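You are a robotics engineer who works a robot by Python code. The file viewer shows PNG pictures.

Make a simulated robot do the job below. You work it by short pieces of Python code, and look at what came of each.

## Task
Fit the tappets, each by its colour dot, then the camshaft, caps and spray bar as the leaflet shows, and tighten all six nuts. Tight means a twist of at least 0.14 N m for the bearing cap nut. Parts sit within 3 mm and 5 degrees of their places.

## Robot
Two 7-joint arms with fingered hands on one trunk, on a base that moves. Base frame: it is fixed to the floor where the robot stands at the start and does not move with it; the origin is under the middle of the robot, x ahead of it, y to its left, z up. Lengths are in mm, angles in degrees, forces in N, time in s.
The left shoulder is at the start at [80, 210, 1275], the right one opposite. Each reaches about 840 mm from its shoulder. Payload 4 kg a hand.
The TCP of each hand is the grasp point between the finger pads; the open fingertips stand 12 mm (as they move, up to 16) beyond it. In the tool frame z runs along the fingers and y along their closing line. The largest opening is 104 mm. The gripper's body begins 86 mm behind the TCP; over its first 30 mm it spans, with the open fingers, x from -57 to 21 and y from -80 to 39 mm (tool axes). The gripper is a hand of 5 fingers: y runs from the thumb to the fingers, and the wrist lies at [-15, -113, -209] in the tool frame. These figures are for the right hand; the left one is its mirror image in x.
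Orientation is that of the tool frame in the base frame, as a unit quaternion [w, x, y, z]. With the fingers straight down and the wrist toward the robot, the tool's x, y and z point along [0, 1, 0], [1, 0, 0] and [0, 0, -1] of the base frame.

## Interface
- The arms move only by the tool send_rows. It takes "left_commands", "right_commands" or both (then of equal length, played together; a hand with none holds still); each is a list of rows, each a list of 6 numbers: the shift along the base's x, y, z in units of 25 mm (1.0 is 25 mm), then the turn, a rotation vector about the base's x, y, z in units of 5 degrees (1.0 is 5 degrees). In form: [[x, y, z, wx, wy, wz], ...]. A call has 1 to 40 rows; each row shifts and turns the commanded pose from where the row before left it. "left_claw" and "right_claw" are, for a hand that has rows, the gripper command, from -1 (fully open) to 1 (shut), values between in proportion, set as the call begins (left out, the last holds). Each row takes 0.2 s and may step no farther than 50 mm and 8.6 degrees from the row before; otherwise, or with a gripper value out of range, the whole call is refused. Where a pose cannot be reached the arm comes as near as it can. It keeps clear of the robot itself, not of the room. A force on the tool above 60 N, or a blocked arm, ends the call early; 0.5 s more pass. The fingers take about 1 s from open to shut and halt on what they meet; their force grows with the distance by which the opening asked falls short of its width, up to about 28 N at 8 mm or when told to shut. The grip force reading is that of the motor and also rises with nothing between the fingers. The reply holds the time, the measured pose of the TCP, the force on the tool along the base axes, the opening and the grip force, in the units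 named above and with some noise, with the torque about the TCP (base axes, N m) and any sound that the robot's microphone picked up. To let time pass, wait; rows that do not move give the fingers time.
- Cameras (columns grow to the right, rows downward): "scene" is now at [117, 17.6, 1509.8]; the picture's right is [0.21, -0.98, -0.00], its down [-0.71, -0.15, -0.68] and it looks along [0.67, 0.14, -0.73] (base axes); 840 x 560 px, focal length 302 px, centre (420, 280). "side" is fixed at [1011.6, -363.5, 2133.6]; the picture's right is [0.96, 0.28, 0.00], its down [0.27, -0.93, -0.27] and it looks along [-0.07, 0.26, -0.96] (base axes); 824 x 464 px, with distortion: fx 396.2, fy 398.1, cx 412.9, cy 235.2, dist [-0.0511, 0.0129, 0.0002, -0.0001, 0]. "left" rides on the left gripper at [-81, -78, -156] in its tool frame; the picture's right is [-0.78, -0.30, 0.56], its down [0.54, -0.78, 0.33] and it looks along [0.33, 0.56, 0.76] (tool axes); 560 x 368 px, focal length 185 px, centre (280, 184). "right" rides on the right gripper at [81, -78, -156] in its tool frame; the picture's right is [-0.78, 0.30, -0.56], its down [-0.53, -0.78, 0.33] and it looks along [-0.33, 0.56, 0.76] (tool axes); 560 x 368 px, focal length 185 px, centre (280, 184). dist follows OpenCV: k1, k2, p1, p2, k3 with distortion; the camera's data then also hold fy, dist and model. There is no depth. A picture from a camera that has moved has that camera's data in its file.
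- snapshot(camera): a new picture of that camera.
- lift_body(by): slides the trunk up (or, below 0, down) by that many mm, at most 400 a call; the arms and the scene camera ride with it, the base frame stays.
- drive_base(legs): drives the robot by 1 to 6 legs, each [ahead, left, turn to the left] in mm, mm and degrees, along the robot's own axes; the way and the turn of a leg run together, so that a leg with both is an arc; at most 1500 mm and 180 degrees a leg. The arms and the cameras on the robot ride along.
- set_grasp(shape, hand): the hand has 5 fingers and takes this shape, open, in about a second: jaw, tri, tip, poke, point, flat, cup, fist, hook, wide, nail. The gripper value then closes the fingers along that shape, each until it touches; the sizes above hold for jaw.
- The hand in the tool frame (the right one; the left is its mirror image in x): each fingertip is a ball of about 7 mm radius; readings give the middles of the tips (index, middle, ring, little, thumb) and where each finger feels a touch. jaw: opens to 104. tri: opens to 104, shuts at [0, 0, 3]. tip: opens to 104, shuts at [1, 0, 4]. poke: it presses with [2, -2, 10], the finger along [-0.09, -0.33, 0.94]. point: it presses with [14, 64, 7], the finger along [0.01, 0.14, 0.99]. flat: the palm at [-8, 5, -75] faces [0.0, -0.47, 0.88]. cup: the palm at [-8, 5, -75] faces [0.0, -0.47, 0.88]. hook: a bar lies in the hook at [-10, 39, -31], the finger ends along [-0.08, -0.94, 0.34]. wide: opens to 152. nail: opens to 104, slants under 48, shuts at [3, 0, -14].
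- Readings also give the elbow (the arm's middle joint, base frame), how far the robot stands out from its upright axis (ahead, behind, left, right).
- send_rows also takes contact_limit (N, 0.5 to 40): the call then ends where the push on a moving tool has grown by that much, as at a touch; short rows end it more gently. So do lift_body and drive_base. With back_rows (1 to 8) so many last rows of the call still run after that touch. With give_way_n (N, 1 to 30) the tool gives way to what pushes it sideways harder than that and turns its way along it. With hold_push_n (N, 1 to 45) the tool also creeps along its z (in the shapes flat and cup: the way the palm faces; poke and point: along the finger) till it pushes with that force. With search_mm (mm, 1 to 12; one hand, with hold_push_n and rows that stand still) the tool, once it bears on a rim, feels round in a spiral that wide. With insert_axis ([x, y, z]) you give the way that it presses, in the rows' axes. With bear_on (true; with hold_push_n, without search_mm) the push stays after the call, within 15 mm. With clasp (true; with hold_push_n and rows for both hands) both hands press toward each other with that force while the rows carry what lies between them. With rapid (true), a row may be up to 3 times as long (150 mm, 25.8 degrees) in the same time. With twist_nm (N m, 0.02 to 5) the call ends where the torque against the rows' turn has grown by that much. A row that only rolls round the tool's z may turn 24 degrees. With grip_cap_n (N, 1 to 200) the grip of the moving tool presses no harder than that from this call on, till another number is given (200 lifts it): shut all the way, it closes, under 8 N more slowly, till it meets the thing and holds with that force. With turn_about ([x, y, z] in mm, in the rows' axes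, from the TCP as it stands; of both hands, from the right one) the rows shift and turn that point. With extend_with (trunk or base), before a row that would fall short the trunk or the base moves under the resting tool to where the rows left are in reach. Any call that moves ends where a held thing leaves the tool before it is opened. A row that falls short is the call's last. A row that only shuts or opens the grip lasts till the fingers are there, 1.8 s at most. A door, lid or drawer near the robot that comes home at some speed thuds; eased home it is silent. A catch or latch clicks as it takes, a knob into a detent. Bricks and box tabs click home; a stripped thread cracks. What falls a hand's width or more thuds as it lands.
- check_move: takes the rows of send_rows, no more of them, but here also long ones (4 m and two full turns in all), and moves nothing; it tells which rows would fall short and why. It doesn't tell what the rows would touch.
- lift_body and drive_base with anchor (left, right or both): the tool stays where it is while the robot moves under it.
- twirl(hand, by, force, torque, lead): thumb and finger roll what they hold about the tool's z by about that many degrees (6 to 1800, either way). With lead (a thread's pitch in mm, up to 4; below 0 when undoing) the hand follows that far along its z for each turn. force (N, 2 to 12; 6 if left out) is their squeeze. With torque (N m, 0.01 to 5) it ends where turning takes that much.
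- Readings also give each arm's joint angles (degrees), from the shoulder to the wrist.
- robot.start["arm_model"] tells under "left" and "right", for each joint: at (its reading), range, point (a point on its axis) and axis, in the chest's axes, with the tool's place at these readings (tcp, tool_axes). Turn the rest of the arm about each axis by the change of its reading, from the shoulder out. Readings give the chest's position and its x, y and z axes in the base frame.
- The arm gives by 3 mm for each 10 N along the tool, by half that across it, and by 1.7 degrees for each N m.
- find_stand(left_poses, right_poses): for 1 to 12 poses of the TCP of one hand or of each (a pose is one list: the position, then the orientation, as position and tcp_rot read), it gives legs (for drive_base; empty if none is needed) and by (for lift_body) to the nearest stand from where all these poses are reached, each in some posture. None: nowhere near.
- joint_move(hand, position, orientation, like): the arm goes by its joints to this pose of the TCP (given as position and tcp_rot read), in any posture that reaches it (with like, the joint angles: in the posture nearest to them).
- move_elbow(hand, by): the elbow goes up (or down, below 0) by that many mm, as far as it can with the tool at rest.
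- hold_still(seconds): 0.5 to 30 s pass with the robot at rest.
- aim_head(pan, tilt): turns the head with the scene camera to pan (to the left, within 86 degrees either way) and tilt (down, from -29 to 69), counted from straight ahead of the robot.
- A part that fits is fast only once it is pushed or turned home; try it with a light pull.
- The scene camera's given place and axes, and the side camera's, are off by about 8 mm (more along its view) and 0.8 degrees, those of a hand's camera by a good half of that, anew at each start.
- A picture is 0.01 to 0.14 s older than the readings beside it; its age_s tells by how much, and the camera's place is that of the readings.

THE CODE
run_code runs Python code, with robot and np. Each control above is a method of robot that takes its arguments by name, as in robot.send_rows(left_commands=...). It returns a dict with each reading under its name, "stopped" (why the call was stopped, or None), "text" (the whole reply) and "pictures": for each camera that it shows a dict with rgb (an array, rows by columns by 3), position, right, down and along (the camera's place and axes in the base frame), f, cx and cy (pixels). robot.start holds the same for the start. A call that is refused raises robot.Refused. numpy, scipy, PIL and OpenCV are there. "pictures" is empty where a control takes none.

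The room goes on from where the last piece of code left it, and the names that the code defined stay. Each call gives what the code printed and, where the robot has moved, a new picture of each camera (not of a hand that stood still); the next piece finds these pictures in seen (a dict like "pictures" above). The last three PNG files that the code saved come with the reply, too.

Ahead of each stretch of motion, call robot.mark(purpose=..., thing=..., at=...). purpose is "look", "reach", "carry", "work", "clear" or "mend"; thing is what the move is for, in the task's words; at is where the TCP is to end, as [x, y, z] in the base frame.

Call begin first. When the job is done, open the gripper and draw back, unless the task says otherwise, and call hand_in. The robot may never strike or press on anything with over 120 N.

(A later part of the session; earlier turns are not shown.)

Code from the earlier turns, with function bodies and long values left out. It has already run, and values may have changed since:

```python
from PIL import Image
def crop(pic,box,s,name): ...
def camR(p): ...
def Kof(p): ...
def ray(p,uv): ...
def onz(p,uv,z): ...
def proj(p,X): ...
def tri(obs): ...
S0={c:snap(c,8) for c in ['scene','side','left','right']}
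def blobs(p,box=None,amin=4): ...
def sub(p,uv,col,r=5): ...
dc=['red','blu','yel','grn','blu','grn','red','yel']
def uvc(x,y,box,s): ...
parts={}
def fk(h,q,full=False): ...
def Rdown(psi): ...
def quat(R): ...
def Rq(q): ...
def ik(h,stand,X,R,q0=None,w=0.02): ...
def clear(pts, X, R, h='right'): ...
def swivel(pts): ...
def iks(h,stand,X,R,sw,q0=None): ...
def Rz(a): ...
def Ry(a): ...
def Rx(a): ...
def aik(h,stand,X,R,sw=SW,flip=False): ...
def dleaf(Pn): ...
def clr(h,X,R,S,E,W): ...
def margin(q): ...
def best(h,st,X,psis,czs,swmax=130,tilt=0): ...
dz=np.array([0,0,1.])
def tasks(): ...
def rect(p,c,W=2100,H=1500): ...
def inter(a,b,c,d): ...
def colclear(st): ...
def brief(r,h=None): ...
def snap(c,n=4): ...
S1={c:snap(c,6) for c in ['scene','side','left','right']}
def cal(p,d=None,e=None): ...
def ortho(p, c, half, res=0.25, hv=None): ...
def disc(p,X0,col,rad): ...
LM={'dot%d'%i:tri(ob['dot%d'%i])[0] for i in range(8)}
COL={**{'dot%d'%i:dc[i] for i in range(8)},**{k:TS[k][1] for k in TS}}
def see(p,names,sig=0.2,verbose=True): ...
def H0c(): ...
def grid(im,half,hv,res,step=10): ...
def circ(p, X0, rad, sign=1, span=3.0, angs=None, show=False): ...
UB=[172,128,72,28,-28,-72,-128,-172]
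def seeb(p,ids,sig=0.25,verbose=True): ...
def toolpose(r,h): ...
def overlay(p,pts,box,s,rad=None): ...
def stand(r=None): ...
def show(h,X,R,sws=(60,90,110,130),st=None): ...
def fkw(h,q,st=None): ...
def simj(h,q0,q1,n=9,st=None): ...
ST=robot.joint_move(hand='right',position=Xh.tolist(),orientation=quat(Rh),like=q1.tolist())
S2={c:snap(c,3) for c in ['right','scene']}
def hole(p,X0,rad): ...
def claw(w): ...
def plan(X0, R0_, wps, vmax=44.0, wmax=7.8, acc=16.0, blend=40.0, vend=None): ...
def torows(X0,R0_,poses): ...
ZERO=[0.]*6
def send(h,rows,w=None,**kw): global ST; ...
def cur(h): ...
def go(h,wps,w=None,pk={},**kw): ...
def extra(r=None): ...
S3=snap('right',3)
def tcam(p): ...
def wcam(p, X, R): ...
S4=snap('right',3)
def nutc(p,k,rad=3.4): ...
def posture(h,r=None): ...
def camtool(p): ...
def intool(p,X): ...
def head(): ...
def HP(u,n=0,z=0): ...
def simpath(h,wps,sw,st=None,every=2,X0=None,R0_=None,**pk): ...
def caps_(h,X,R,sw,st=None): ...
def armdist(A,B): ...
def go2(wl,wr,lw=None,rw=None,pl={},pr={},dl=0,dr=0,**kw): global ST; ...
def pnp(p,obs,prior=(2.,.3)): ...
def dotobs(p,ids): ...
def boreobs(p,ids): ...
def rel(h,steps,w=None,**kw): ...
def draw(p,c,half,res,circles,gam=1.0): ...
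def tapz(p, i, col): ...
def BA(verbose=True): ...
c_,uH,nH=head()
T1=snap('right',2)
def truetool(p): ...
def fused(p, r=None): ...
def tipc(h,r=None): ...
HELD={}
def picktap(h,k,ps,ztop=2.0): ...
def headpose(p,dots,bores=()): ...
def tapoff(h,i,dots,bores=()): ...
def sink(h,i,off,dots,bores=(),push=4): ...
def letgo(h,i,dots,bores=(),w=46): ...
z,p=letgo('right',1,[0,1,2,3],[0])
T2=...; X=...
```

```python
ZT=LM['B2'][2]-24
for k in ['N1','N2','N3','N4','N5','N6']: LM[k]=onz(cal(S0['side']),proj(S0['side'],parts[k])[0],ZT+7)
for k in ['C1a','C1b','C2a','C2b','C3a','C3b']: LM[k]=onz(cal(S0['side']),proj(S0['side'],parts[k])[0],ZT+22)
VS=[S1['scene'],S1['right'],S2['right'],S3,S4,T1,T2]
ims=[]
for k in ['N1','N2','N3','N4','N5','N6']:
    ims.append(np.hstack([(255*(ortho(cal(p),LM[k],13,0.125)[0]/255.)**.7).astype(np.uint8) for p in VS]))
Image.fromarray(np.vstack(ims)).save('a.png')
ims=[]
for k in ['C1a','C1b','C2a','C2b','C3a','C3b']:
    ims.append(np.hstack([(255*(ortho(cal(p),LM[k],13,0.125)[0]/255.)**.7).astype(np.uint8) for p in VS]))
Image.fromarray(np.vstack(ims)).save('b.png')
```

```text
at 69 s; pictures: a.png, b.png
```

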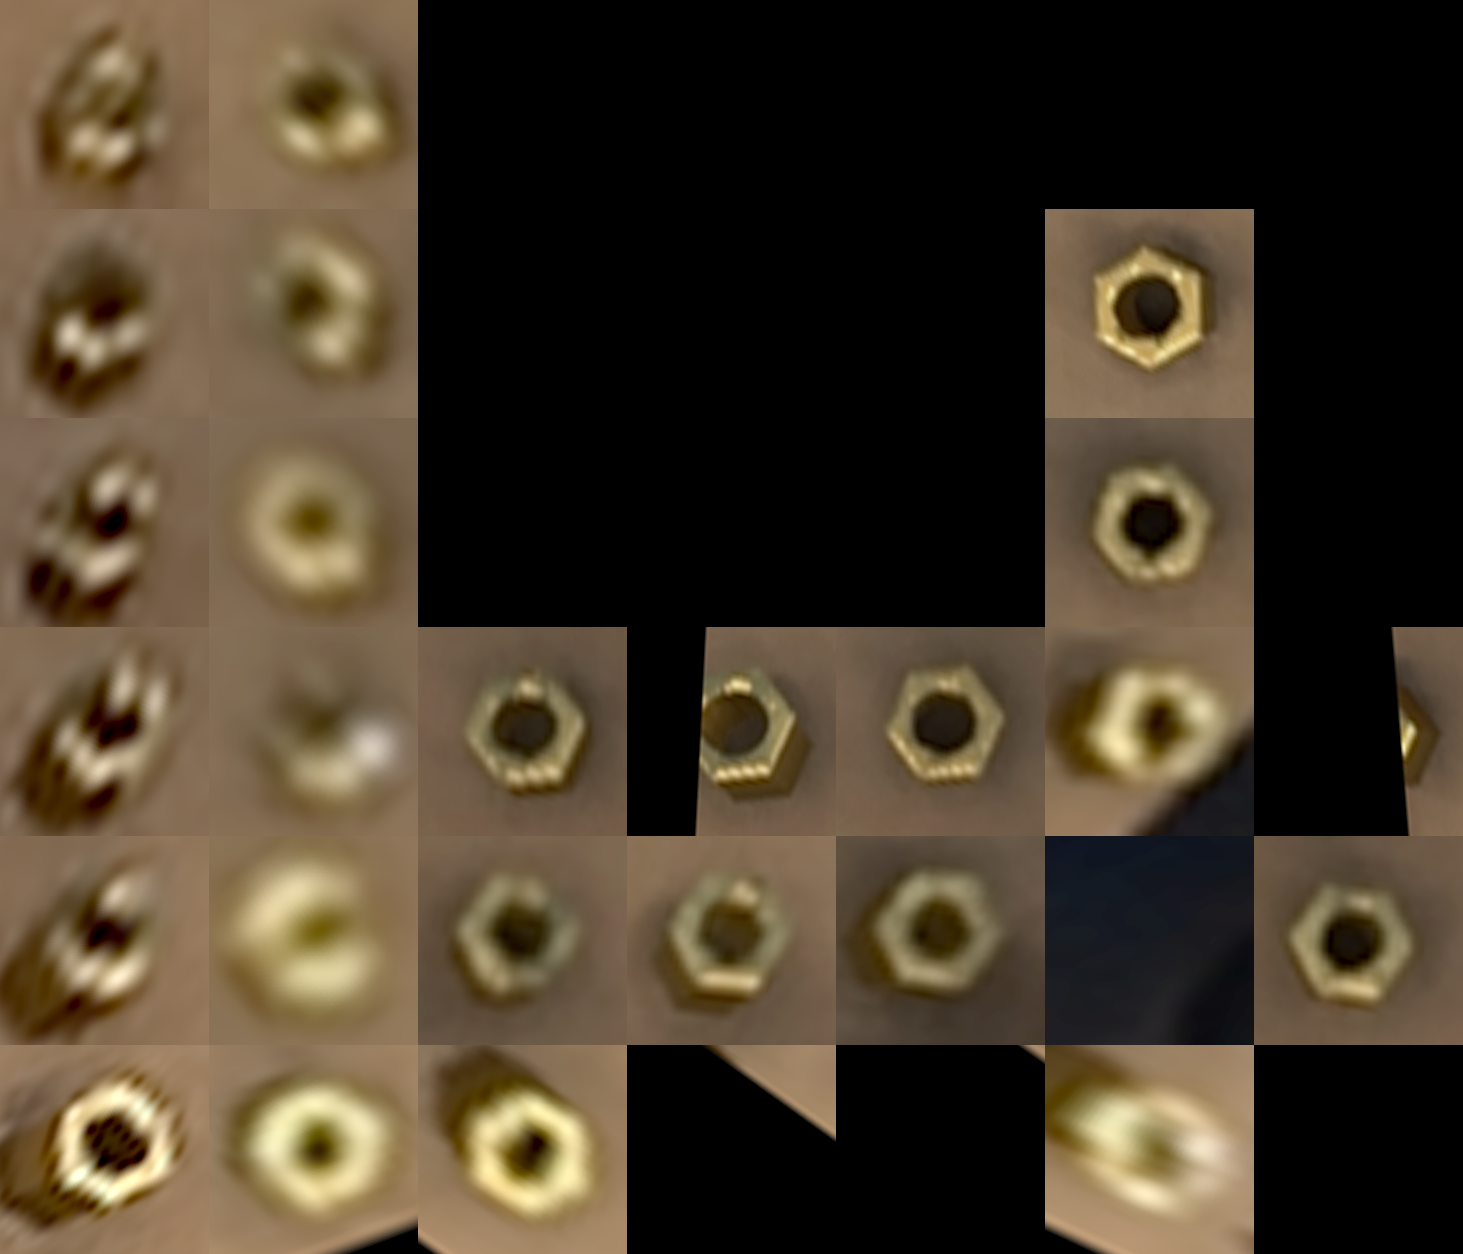

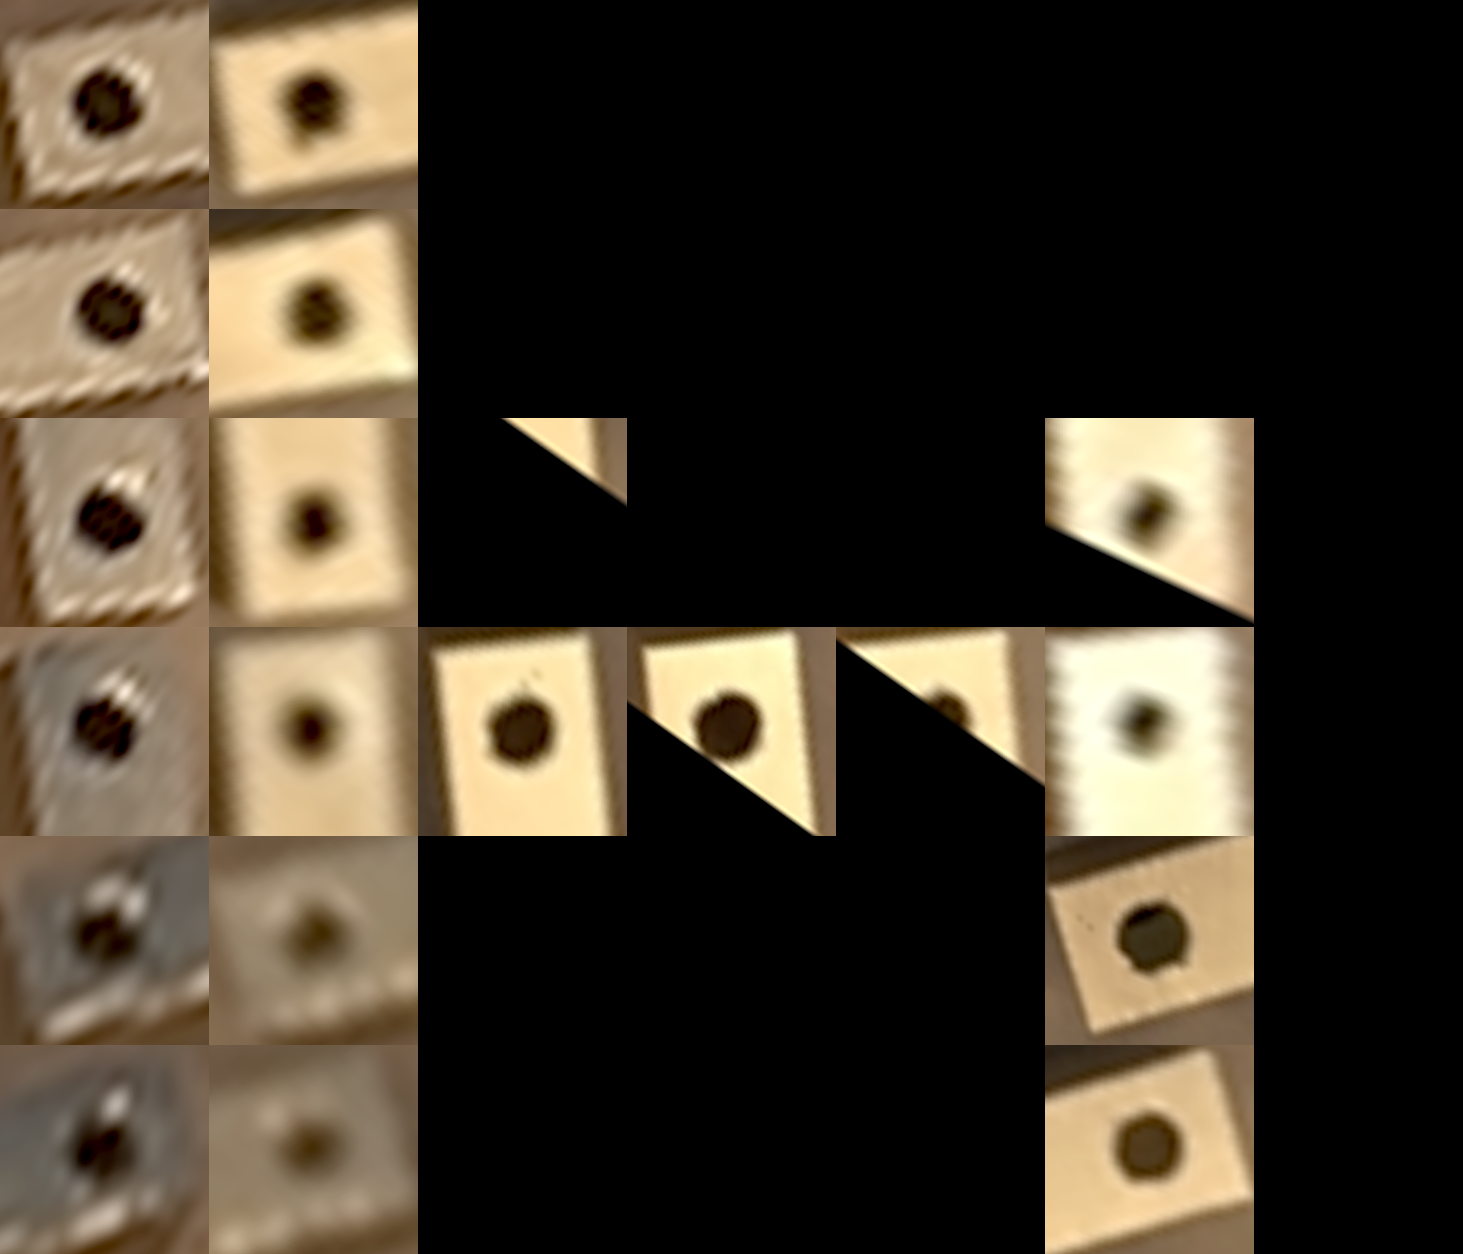

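```python
for k in ['N1','N2','N3','N4','N5','N6']: LM[k]=onz(cal(S0['side']),proj(S0['side'],parts[k])[0],ZT+8.5)
def tapoff(h,i,dots,bores=()):
    p=snap(h,3); e=headpose(p,dots,bores); X,R=truetool(p); t,col=HELD[h]
    uv,rr,Xd=disc(p,X+R@t,col,12)
    c,_=tipc(h); Xf=X+R@np.r_[c,t[2]]; o=cal(p)['position']; v=Xd-o; s=((Xf-o)[:2]@v[:2])/(v[:2]@v[:2]); Xn=o+v*s
    tgt=HP(UB[i]); print('pnp',e,'r %.2f'%rr,'by height',np.round(Xd-tgt,2),'by fingers',np.round(Xn-tgt,2),'tool',np.round(X-tgt,2),np.round(R[:,2],4))
    return (0.25*Xd+0.75*Xn)-tgt,p
def totap(u,ps,n=70): 
    return [(HP(u-8,n,75),Rdown(ps),50),(HP(u,0,72),Rdown(ps),25),(HP(u,0,31),Rdown(ps))]
if picktap('right','R2',-28,ztop=0.5):
    X,R=cur('right')
    wps=[(X+[0,0,70],R,45),(np.array([1050,60,975.]),Rdown(-5),220)]+totap(172,12)
    simpath('right',wps,85,every=0)
    robot.mark(purpose='carry',thing='red tappet',at=np.round(HP(172,0,12),1).tolist())
    go('right',wps); print(posture('right')[0])
    p=snap('right',2); crop(p,(150,110,400,368),4,'b.png')
```

```text
right [1231.8, -460.8, 847.9] psi -28.2 z [0.006, 0.001, -1.0] F [0.4, -0.2, -0.2] w 48.7 gf 0.1 q [65, 70, -104, 32, 70, -32, 32] elbow [849, -391, 1178]
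t 70.2 stopped None base [508.8, -11.5, 20.8] cz 1275.3
in tool [ 0.6 -0.2  2. ] 13.8
right [1231.6, -460.9, 847.8] psi -28.2 z [0.004, 0.0, -1.0] F [0.0, -0.3, 0.1] w 27.7 gf 9.7 q [65, 70, -104, 32, 70, -32, 32] elbow [849, -391, 1178]
t 71.7 stopped None base [508.8, -11.5, 20.8] cz 1275.3
held [0.71 0.77 1.99] tips (array([1.88693847, 0.78877876]), np.float64(22.85873108027594)) sw 97 arm 33 hand 254
rows 28 min arm,hand,margin,|q6| [ 16. 147.  20.  36.]
right [731.6, 376.8, 934.7] psi 12.3 z [-0.006, 0.002, -1.0] F [0.7, -0.5, -0.3] w 27.3 gf 14.3 q [-48, 75, -91, 48, 44, -91, 109] elbow [785, 89, 1197]
t 78.2 stopped None base [508.8, -11.5, 20.8] cz 1276.9
sw 84 arm 101 hand 390
at 78 s; pictures: scene, right, side, b.png
```

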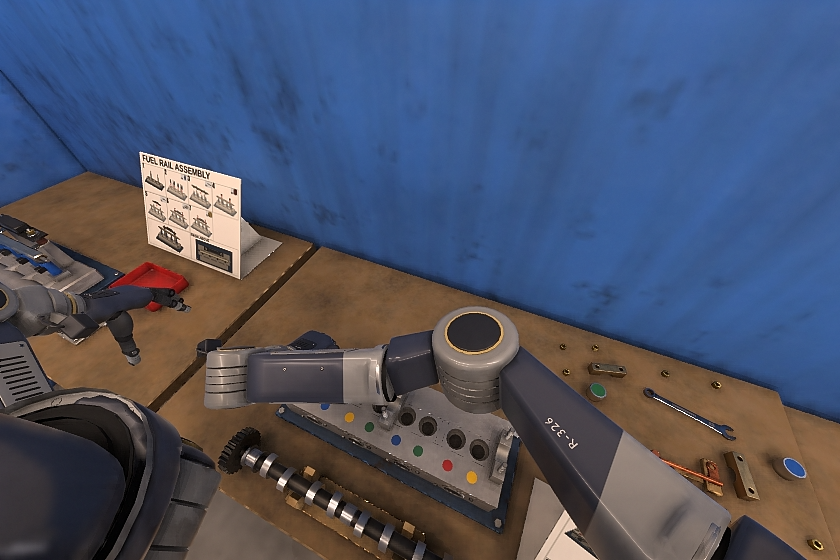

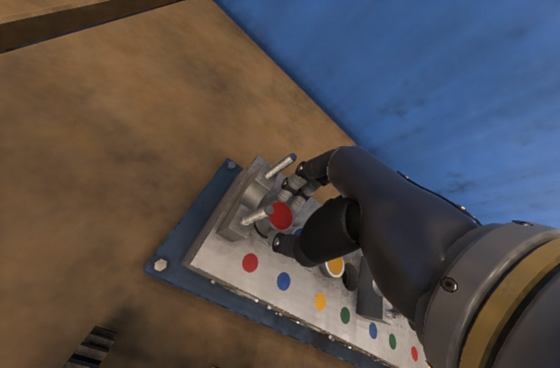

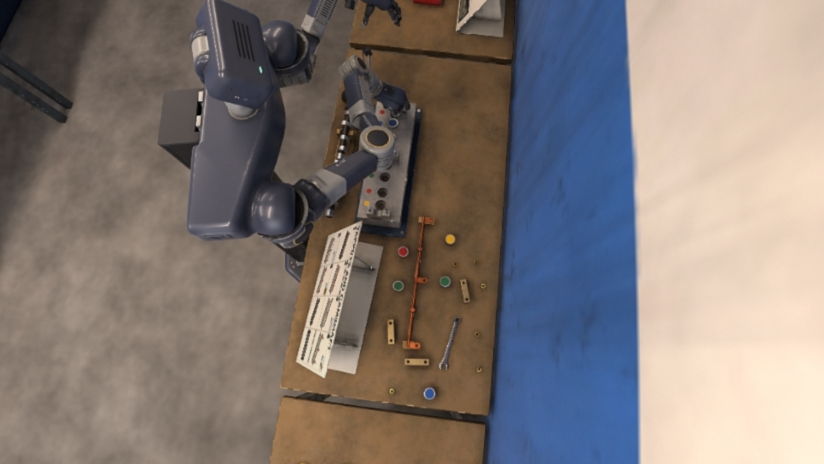

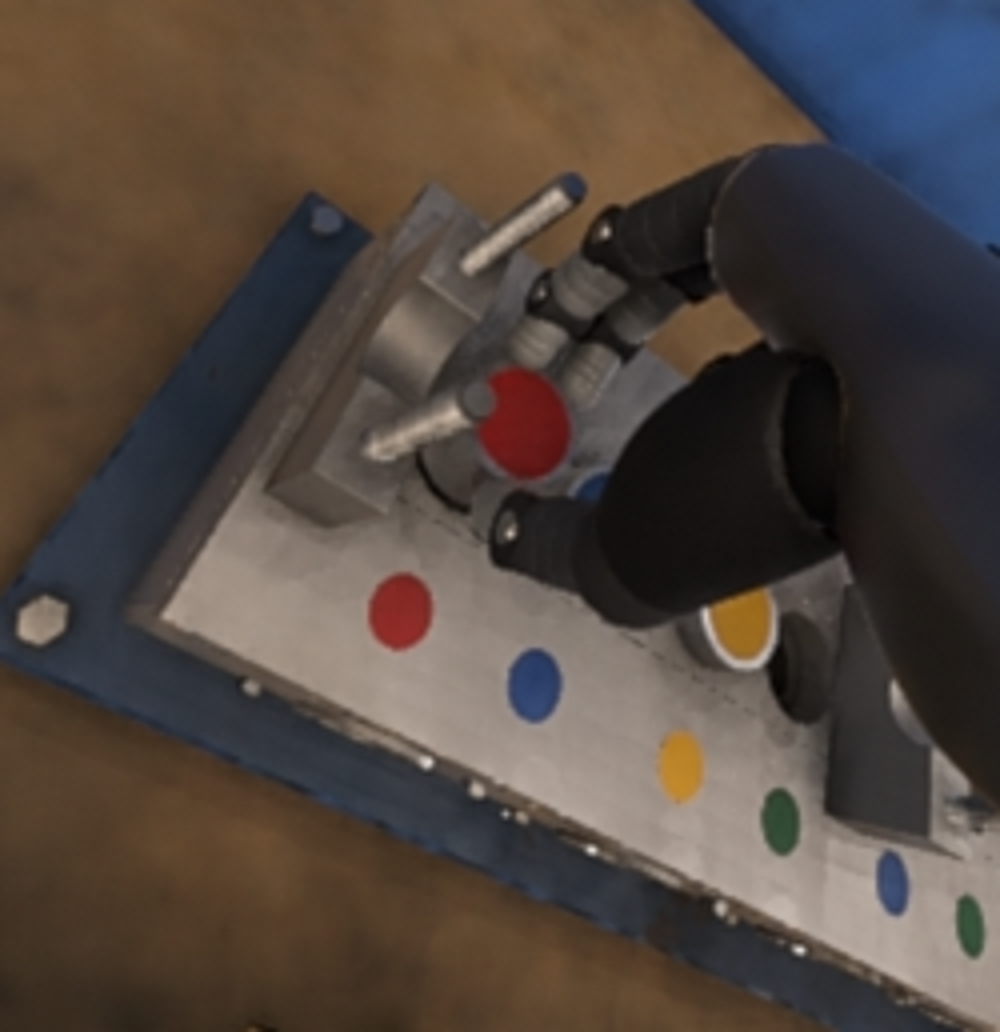

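```python
def colsig(im,col):
    w=im.astype(float); R,G,B=w[...,0],w[...,1],w[...,2]
    return {'red':R-2*G+B,'yel':(R+G)/2-B,'grn':G-R,'blu':B-R}[col]
def disce(p,X0,col):
    _,_,X1=disc(p,X0,col,12); q=dict(p); q['rgb']=np.repeat(colsig(p['rgb'],col)[...,None],3,-1)
    uv,rr,X,e,n=circ(q,X1,14,-1,2.5); return uv,rr,X
def tapoff(h,i,dots,bores=()):
    p=snap(h,3); e=headpose(p,dots,bores); X,R=truetool(p); t,col=HELD[h]
    uv,rr,Xd=disce(p,X+R@t,col)
    c,_=tipc(h); Xf=X+R@np.r_[c,t[2]]; o=cal(p)['position']; v=Xd-o; s=((Xf-o)[:2]@v[:2])/(v[:2]@v[:2]); Xn=o+v*s
    tgt=HP(UB[i]); print('pnp',e,'r %.2f'%rr,'by height',np.round(Xd-tgt,2),'by fingers',np.round(Xn-tgt,2),'tool',np.round(X-tgt,2),np.round(R[:,2],4))
    return (0.25*Xd+0.75*Xn)-tgt,p
off,p=tapoff('right',0,[0,1,2,3,4,5]); print(ST['right_fingertips']); extra()
Image.fromarray(draw(p,HP(172),40,0.1,[(HP(172),17.4),(HP(172)+off,14),(HP(172)+off-24*dz,17)],.7)).save('a.png')
```

```text
pnp (array([-0.58,  0.12,  1.89,  0.  ,  0.04,  0.03]), 0.04) r 14.41 by height [ 2.2   1.84 27.8 ] by fingers [ 1.72  2.15 28.59] tool [ 1.1   0.62 29.79] [-0.0062 -0.     -1.    ]
[[8.2, 22.0, 4.4], [-9.3, 20.4, 2.4], [-25.7, -3.4, -66.1], [-37.1, -6.6, -70.2], [0.4, -21.3, 3.7]]
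{'right_touch': [[7.0, 18.7, 4.2], [-7.8, 16.0, 3.2], None, None, [1.3, -16.8, 2.7]], "right joints allow a turn about the tool's z of": [30.0, -160.0]}
at 78 s; pictures: a.png
```

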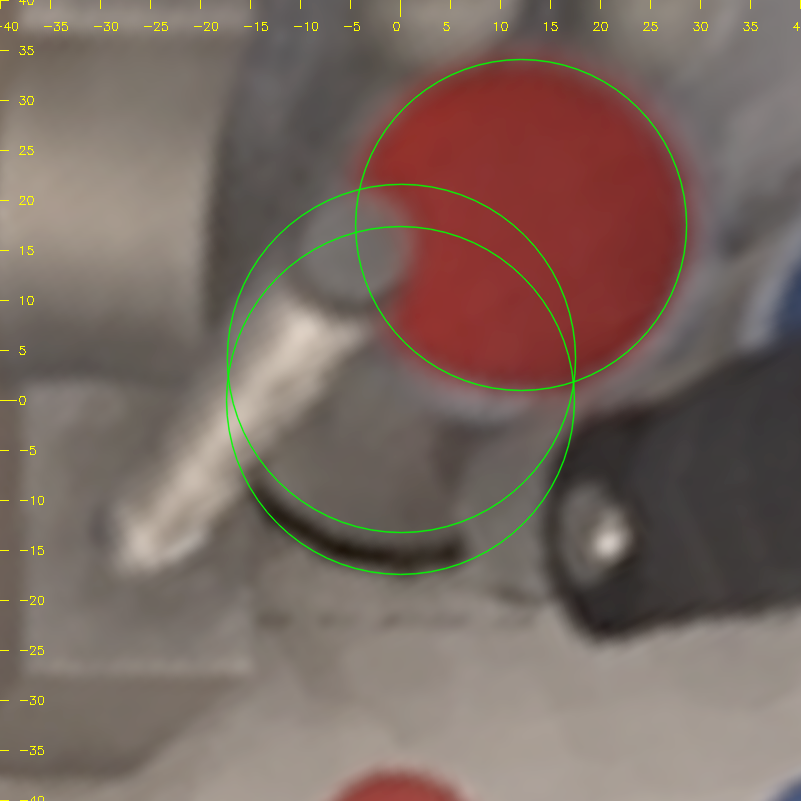

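```python
def insert(h,i,off,dots,bores=()):
    col=HELD[h][1]
    def state():
        p=snap(h,2); headpose(p,dots,bores); h_=12.
        for it in range(3):
            Xd=disce(p,HP(UB[i],0,h_),col)[2]; o=cal(p)['position']; v=Xd-o; t=((HP(UB[i])-o)[:2]@v[:2])/(v[:2]@v[:2]); Xn=o+v*t; h_=Xn[2]-HP(0)[2]
        print('  top if centred %.1f'%h_,np.round((Xn-HP(UB[i]))[:2],2),'tool',np.round(truetool(p)[0]-HP(UB[i]),1),'F',ST.get(h+'_mean force'),ST['stopped']); return h_,p
    gap=max(off[2]-24-1.5,1.)
    rel(h,[[-off[0],-off[1],-gap*.3],[0,0,-gap*.4],[0,0,-gap*.3]])
    send(h,[ZERO]*8,hold_push_n=5); z,p=state()
    if z>21:
        send(h,[ZERO]*2,hold_push_n=5,search_mm=2); print(ST.get('the %s tool went since the first touch'%h)); z,p=state()
    if z>20: crop(p,(200,150,340,290),7,'a.png'); return False
    robot.mark(purpose='clear',thing={'red':'red','blu':'blue','grn':'green','yel':'yellow'}[col]+' tappet',at=ST[h+'_position'])
    send(h,[ZERO],w=44); z,p=state(); crop(p,(200,150,340,290),7,'a.png'); return z<12.6
print(insert('right',0,np.array([1.15,1.95,28.4]),[0,1,2,3,4,5])); brief(ST,'right')
```

```text
top if centred 11.9 [0.56 0.88] tool [ 0.2 -0.9 12.8] F [-0.12, 0.26, 0.14] None
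  top if centred 12.1 [0.33 0.52] tool [ 0.3 -1.3 12.5] F [-0.04, 0.05, 0.14] None
True
right [731.2, 374.9, 917.9] psi 12.3 z [-0.005, 0.004, -1.0] F [0.1, 0.1, -0.5] w 42.7 gf 0.1 q [-48, 73, -91, 47, 43, -89, 110] elbow [782, 83, 1186]
t 82.8 stopped None base [508.8, -11.5, 20.8] cz 1276.9
at 83 s; pictures: scene, right, side, a.png
```

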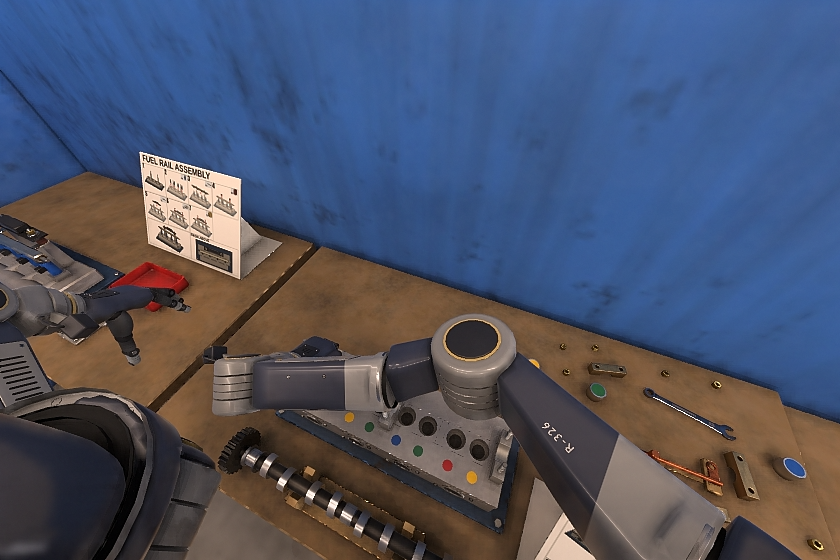

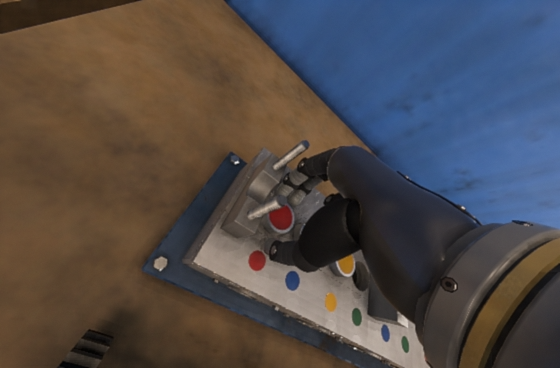

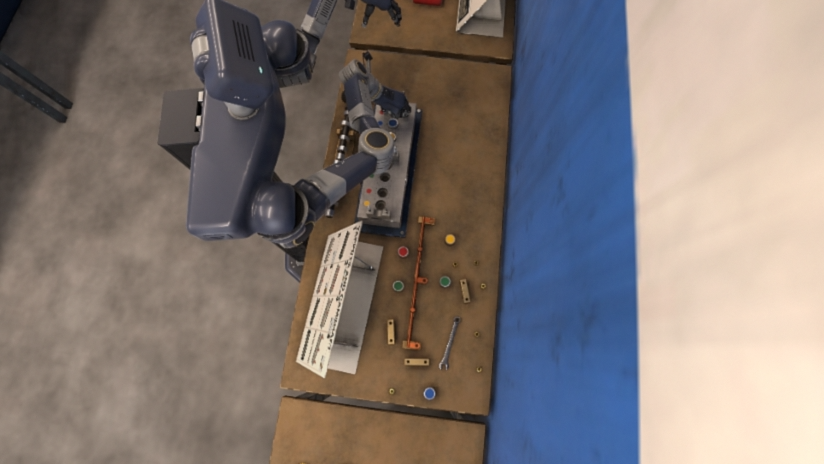

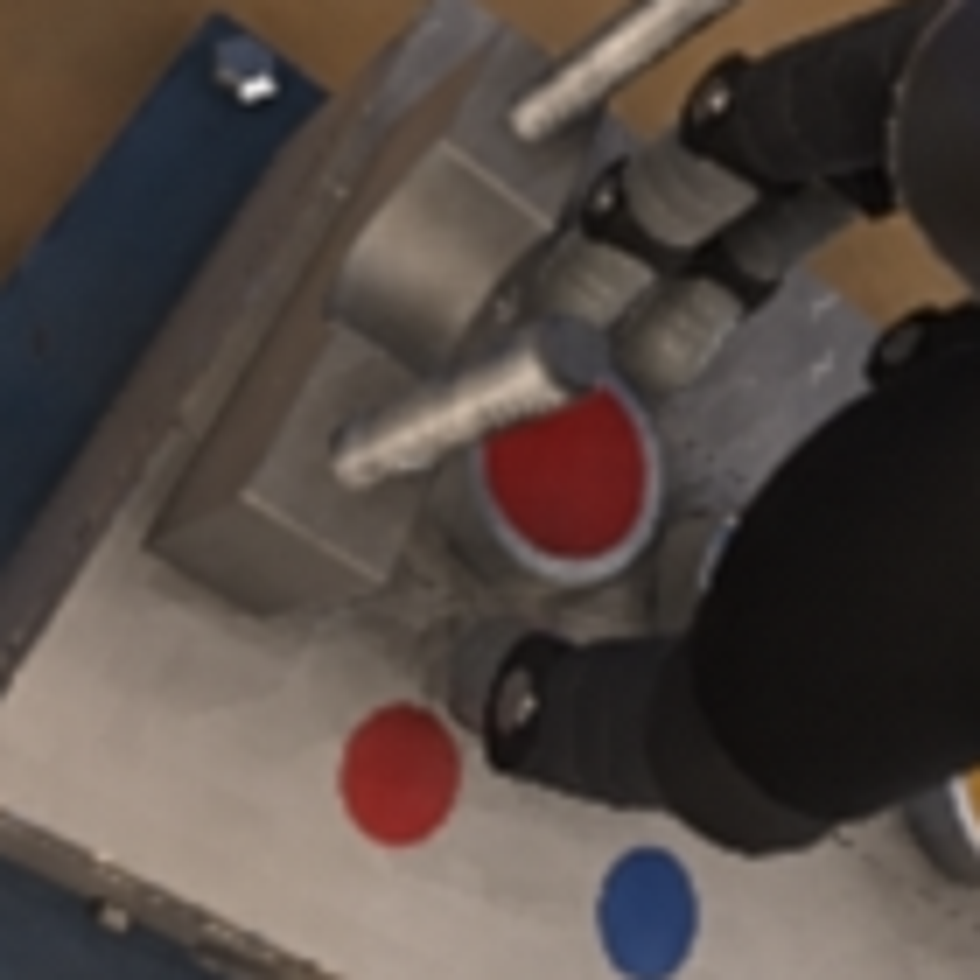

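```python
B=LM['B2']
for ps in (-60,-80):
    print(ps); show('right',B-2*dz,Rdown(ps),(97,110,120,128))
show('right',np.r_[B[:2],925],Rdown(-70),(90,97,110,120))
X,R=cur('right')
wps=[(X+[0,0,75],R,30),(HP(150,90,90),Rdown(8),80),(np.array([1050,0,985.]),Rdown(-20),200),(np.r_[B[:2]+[10,40],945],Rdown(-65),40),(np.r_[B[:2],920],Rdown(-70))]
simpath('right',wps,92,every=3)
```

```text
-60
   sw 97 [  85   71 -111   65   38  -55   89] E [ 766 -441 1184] arm 7 hand 169 marg 22
   sw 110 [  82   77 -121   65   45  -51   96] E [ 786 -442 1219] arm 35 hand 169 marg 25
   sw 120 [  79   81 -129   65   50  -47  101] E [ 804 -437 1244] arm 55 hand 169 marg 18
   sw 128 [  76   85 -135   65   54  -43  104] E [ 820 -430 1262] arm 70 hand 169 marg 12
-80
   sw 97 [  77   71 -109   59   42  -68  104] E [ 801 -424 1182] arm 22 hand 205 marg 30
   sw 110 [  75   76 -120   59   51  -63  109] E [ 819 -423 1215] arm 51 hand 205 marg 27
   sw 120 [  72   80 -128   59   58  -59  112] E [ 835 -417 1238] arm 73 hand 205 marg 19
   sw 128 [  69   83 -135   59   64  -56  115] E [ 848 -409 1255] arm 89 hand 205 marg 12
   sw 90 [  86   76 -101   72   41  -73   91] E [ 765 -448 1205] arm 44 hand 187 marg 21
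   sw 97 [  85   80 -106   72   45  -70   94] E [ 772 -450 1227] arm 62 hand 187 marg 22
   sw 110 [  82   87 -116   72   54  -64   99] E [ 788 -447 1268] arm 91 hand 187 marg 25
   sw 120 [  79   92 -124   72   60  -59  103] E [ 803 -439 1297] arm 111 hand 187 marg 23
0 [731 375 929] [-48  77 -98  49  50 -88 112] arm 109 hand 387 marg 27
3 [788 371 994] [-40  84 -95  54  53 -92 107] arm 118 hand 380 marg 23
6 [877 286 993] [-20  84 -97  72  52 -96 113] arm 109 hand 302 marg 19
9 [942 177 990] [  2  83 -99  90  51 -98 117] arm 111 hand 218 marg 17
12 [1003   66  986] [  23   83 -101  100   48  -96  116] arm 110 hand 161 marg 19
15 [1048  -53  979] [  44   82 -103  105   44  -93  112] arm 105 hand 140 marg 22
18 [1075 -177  969] [  64   81 -105  105   42  -88  107] arm 92 hand 154 marg 27
21 [1092 -302  958] [  78   80 -104   97   41  -82  100] arm 76 hand 171 marg 29
24 [1108 -427  945] [  84   79 -102   80   43  -75   93] arm 63 hand 191 marg 23
27 [1101 -480  920] [  86   76 -103   72   42  -71   92] arm 46 hand 186 marg 21
rows 28 min arm,hand,margin,|q6| [ 46. 140.  17.  71.]
at 83 s; pictures: none, as the robot has not moved
```

```python
def cursw(h):
    X,R,p=fkw(h,ST[h+'_joint angles']); return (1 if h=='right' else -1)*swivel(p)
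def predict(h,X,R,sw=None):
    q,S,E,W=aik(h,stand(),np.array(X,float),R,[cursw(h) if sw is None else sw]); ca,ch=clr(h,np.array(X,float),R,S,E,W); return round(ca[0]),round(ch),np.round(q[0]).astype(int).tolist()
wps=[(X+[0,0,75],R,30),(HP(150,90,90),Rdown(8),80),(np.array([1050,0,985.]),Rdown(-20),200),(np.r_[B[:2]+[5,25],940],Rdown(-78),40),(np.r_[B[:2],890],Rdown(-80))]
simpath('right',wps,90,every=0)
robot.mark(purpose='reach',thing='blue tappet',at=np.round(B-2*dz,1).tolist())
go('right',wps,w=48); print(posture('right'),predict('right',B-2*dz,Rdown(-80)))
T3=snap('right',2); TS3=snap('scene',2)
for i in (0,1,2): print(i,tapz(TS3|{'eps':np.zeros(6)},i,dc[i]))
```

```text
rows 28 min arm,hand,margin,|q6| [ 29. 142.  16.  75.]
right [1100.5, -480.6, 888.8] psi -79.9 z [-0.01, -0.001, -1.0] F [0.4, 0.1, -0.8] w 46.1 gf 0.1 q [81, 73, -103, 66, 41, -75, 101] elbow [789, -434, 1192]
t 89.5 stopped None base [508.8, -11.5, 20.8] cz 1274.1
('sw 92 arm 31 hand 202', array([1099.91489269, -480.1998774 ,  888.40001579])) (8, 205, [79, 68, -105, 60, 38, -70, 102])
0 (np.float64(12.22), array([-0.02,  0.01]))
1 (np.float64(11.74), array([-0.24,  0.11]))
2 (np.float64(11.61), array([-0.25,  0.15]))
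at 90 s; pictures: scene, right, side
```

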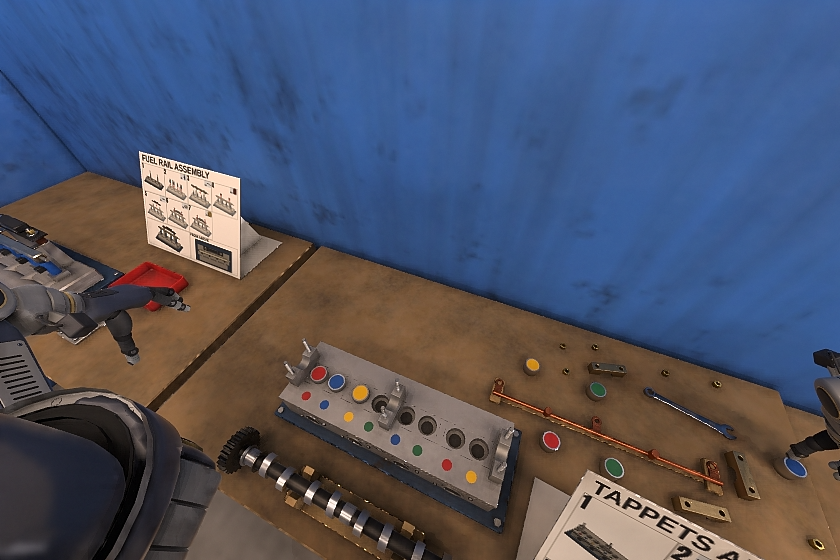

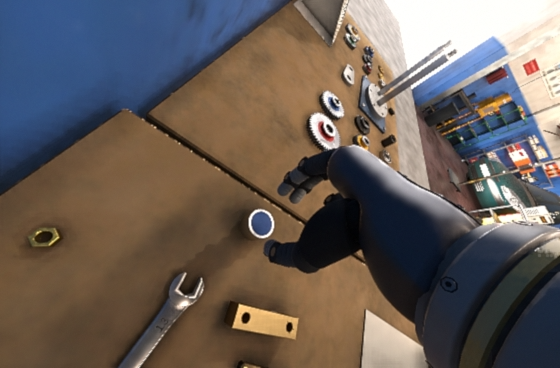

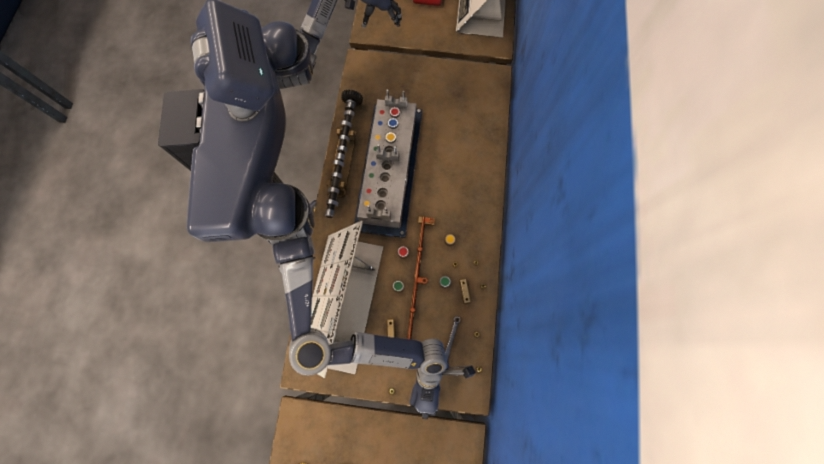

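```python
def picktap(h,k,ps,ztop=1.5):
    T=snap(h,2); fused(T); B=disc(T,LM[k],COL[k],12)[2]
    if np.linalg.norm(B-LM[k])>5: print('moved',B-LM[k]); crop(T,(180,130,380,300),5,'a.png'); return False
    B=(B+LM[k])/2; R=Rdown(ps)
    go(h,[(B-ztop*dz+R@[0,0.6,0],R)],pk=dict(acc=8))
    T=fused(snap(h,2)); X,R=truetool(T); uv,rr,B2=disc(T,LM[k],COL[k],12); t=R.T@(B2-X); print('in tool',np.round(t,1),round(rr,1))
    if np.abs(t[:2]).max()>4.5 or not 12.5<rr<15.5: crop(T,(180,130,380,300),5,'a.png'); return False
    dv=R@np.array([t[0],t[1]+.6,t[2]+ztop])
    if np.linalg.norm(dv)>1.5: rel(h,[dv],w=0,grip_cap_n=14)
    send(h,[ZERO],w=0,grip_cap_n=14)
    if ST[h+'_gripper_force']<8: send(h,[ZERO],w=0)
    brief(ST,h); T=fused(snap(h,2)); X,R=truetool(T); HELD[h]=(R.T@(disc(T,LM[k],COL[k],12)[2]-X),COL[k]); print('held',np.round(HELD[h][0],2),'tips',tipc(h),posture(h)[0])
    HELD[h+'pic']=T
    return ST[h+'_gripper_force']>6
ST=robot.move_elbow(hand='right',by=65); brief(ST,'right'); pr=predict('right',B-2*dz,Rdown(-80)); print(posture('right')[0],pr)
if pr[0]>25 and picktap('right','B2',-80):
    X,R=cur('right')
    wps=[(X+[0,0,80],R,45),(np.array([1050,-60,985.]),Rdown(-30),200),(HP(-45,90,85),Rdown(3),50),(HP(-31,0,80),Rdown(5),25),(HP(-28.5,0,50),Rdown(5),10),(HP(-28,0,32),Rdown(5))]
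    simpath('right',wps,100,every=0)
    robot.mark(purpose='carry',thing='blue tappet',at=np.round(HP(-28,0,12),1).tolist())
    go('right',wps); print(posture('right')[0]); extra()
    p=snap('right',2); crop(p,(150,110,400,368),4,'b.png')
```

```text
right [1099.0, -479.3, 888.6] psi -79.9 z [-0.01, -0.001, -1.0] F [0.6, -0.8, -0.4] w 46.1 gf 0.0 q [76, 84, -122, 65, 57, -65, 110] elbow [819, -431, 1257]
t 90.7 stopped None base [508.8, -11.5, 20.8] cz 1276.9
sw 115 arm 86 hand 201 (63, 205, [73, 78, -124, 59, 54, -62, 111])
right [1104.1, -480.7, 843.2] psi -80.0 z [0.002, -0.002, -1.0] F [-0.4, 0.2, 0.2] w 46.1 gf 0.0 q [73, 78, -124, 59, 54, -61, 111] elbow [827, -422, 1227]
t 92.0 stopped None base [508.8, -11.5, 20.8] cz 1276.7
in tool [-2.7 -1.2 -2.3] 13.7
right [1100.2, -480.9, 845.1] psi -80.0 z [0.002, -0.002, -1.0] F [0.1, -0.5, 0.7] w 27.0 gf 13.8 q [74, 78, -124, 60, 54, -61, 112] elbow [827, -424, 1226]
t 93.4 stopped None base [508.8, -11.5, 20.8] cz 1276.7
held [-0.42 -0.11 -1.12] tips (array([ 2.25391464, -0.08621038]), np.float64(22.517044952280663)) sw 115 arm 62 hand 203
rows 24 min arm,hand,margin,|q6| [ 35. 119.  14.  68.]
right [768.0, 180.9, 934.1] psi 4.6 z [-0.002, 0.007, -1.0] F [-0.5, -2.3, 0.5] w 25.7 gf 13.7 q [-21, 83, -113, 100, 55, -98, 143] elbow [895, 6, 1246]
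t 98.7 stopped None base [508.8, -11.6, 20.8] cz 1275.8
sw 100 arm 108 hand 196
{'right_touch': [[7.0, 15.6, 3.8], [-7.3, 14.2, 3.8], None, None, [-1.2, -16.8, 3.1]], "right joints allow a turn about the tool's z of": [50.0, -280.0]}
at 99 s; pictures: scene, right, side, b.png
```

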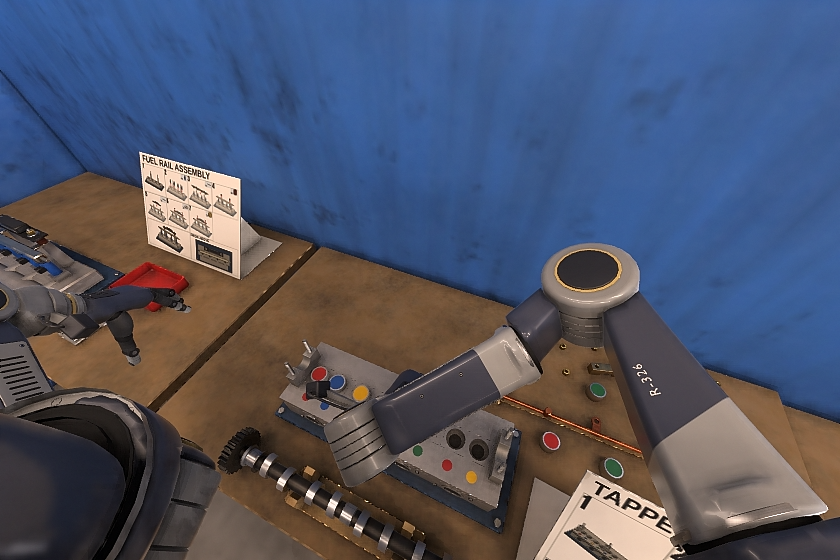

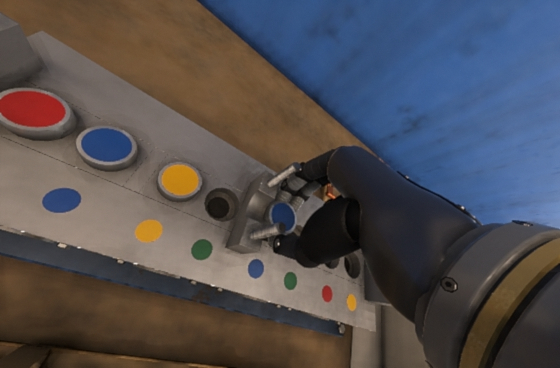

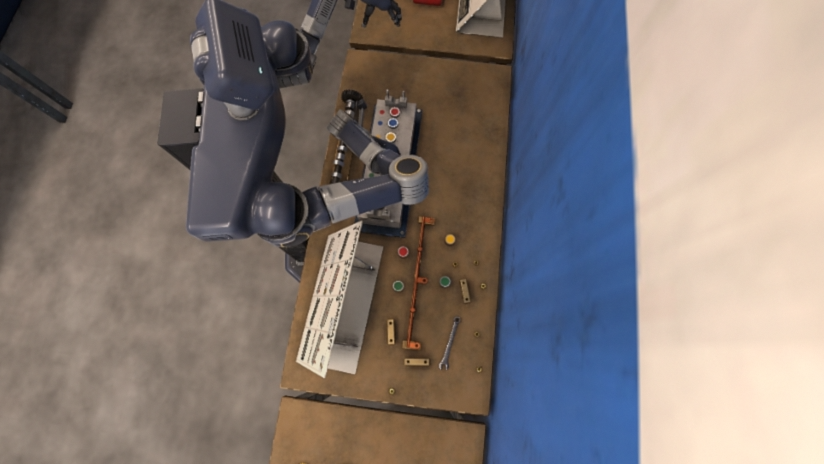

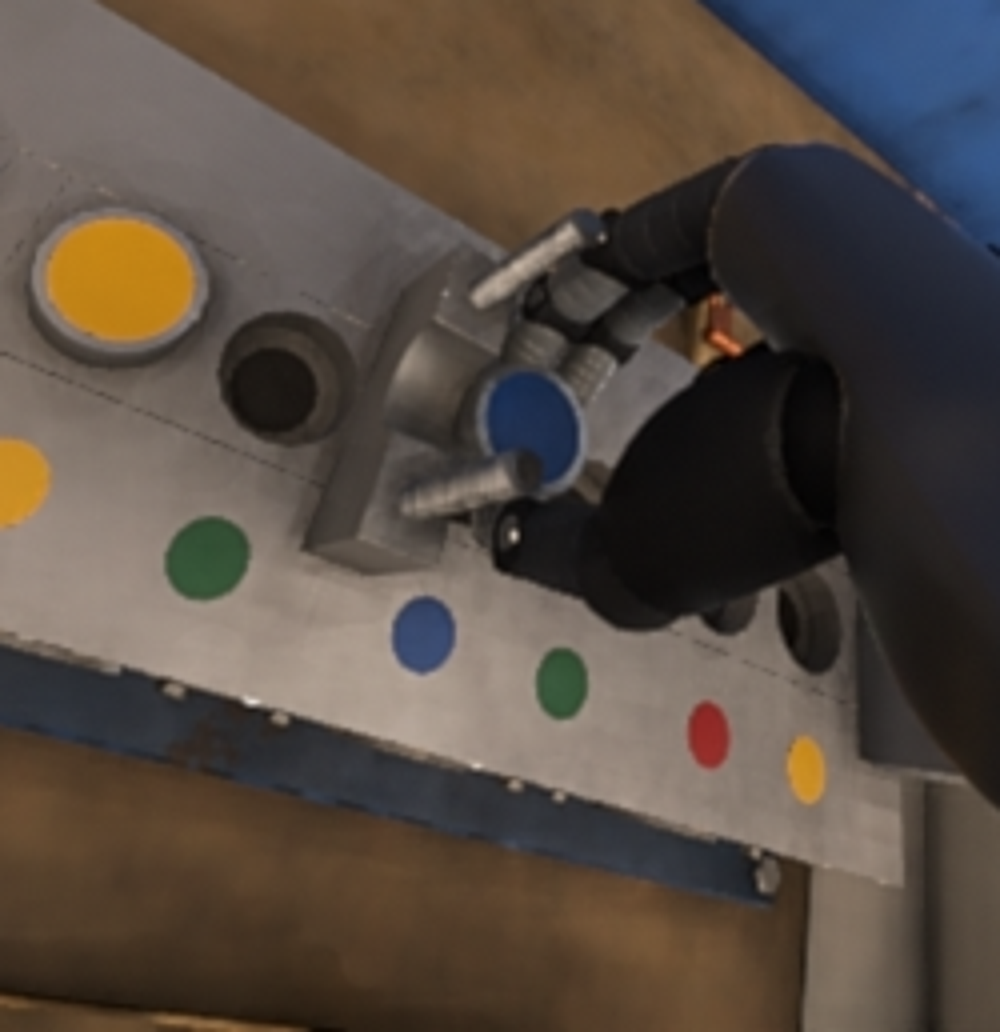

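```python
off,p=tapoff('right',4,[1,2,3,4,5,6,7],[3]); P4=p; print(ST['right_fingertips'],off@uH,off@nH)
Image.fromarray(np.hstack([draw(p,HP(-28),40,0.1,[(HP(-28),17.4),(HP(-28)+off,14),(HP(-28)+off-24*dz,17)],.7),draw(p,HP(0,0,30),40,0.1,[],.7)])).save('a.png')
```

```text
pnp (array([ 0.3 , -0.89, -0.05,  0.07, -0.04, -0.05]), 0.06) r 14.13 by height [ 3.74  1.42 29.97] by fingers [ 2.92  2.13 31.43] tool [ 3.65  1.74 28.85] [-0.0017  0.0064 -1.    ]
[[9.1, 20.1, 4.2], [-9.2, 19.3, 4.2], [-25.7, -5.2, -65.7], [-36.4, -6.1, -70.0], [-0.9, -22.3, 2.9]] 1.4293675606308185 3.3929395854128224
at 99 s; pictures: a.png
```

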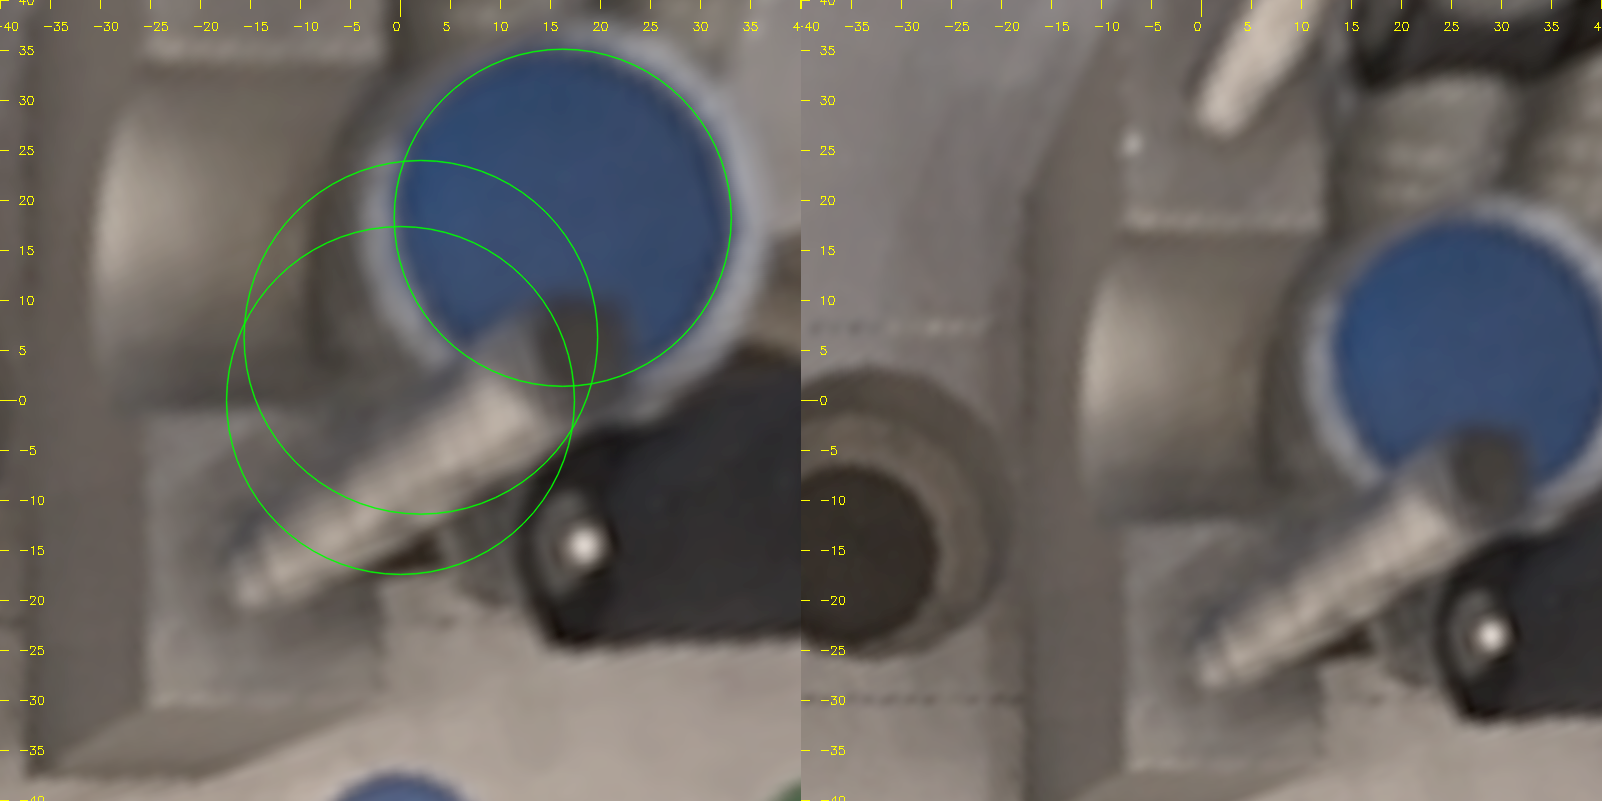

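```python
print(insert('right',4,np.array([2.3,2.1,31.0]),[1,2,3,4,5,6,7],[3])); brief(ST,'right'); extra()
```

```text
top if centred 14.2 [5.46 7.6 ] tool [ 0.8 -0.9 11.6] F [0.04, 0.05, -0.45] None
  top if centred 18.0 [4.09 5.46] tool [ 0.8 -1.3 11.4] F [0.03, 0.41, 0.79] None
False
right [764.9, 176.7, 914.9] psi 4.6 z [-0.002, 0.007, -1.0] F [0.7, -0.9, 0.4] w 45.2 gf 0.1 q [-21, 80, -114, 99, 53, -97, 144] elbow [894, 7, 1233]
t 104.5 stopped None base [508.8, -11.5, 20.8] cz 1275.7
{'left_mean force': [-0.01, 0.21, -0.05], 'right_mean force': [0.03, 0.41, 0.79], 'right_touch': [None, [-12.7, 29.2, 12.5], None, None, None], "right joints allow a turn about the tool's z of": [50.0, -300.0]}
at 105 s; pictures: scene, right, side, a.png
```

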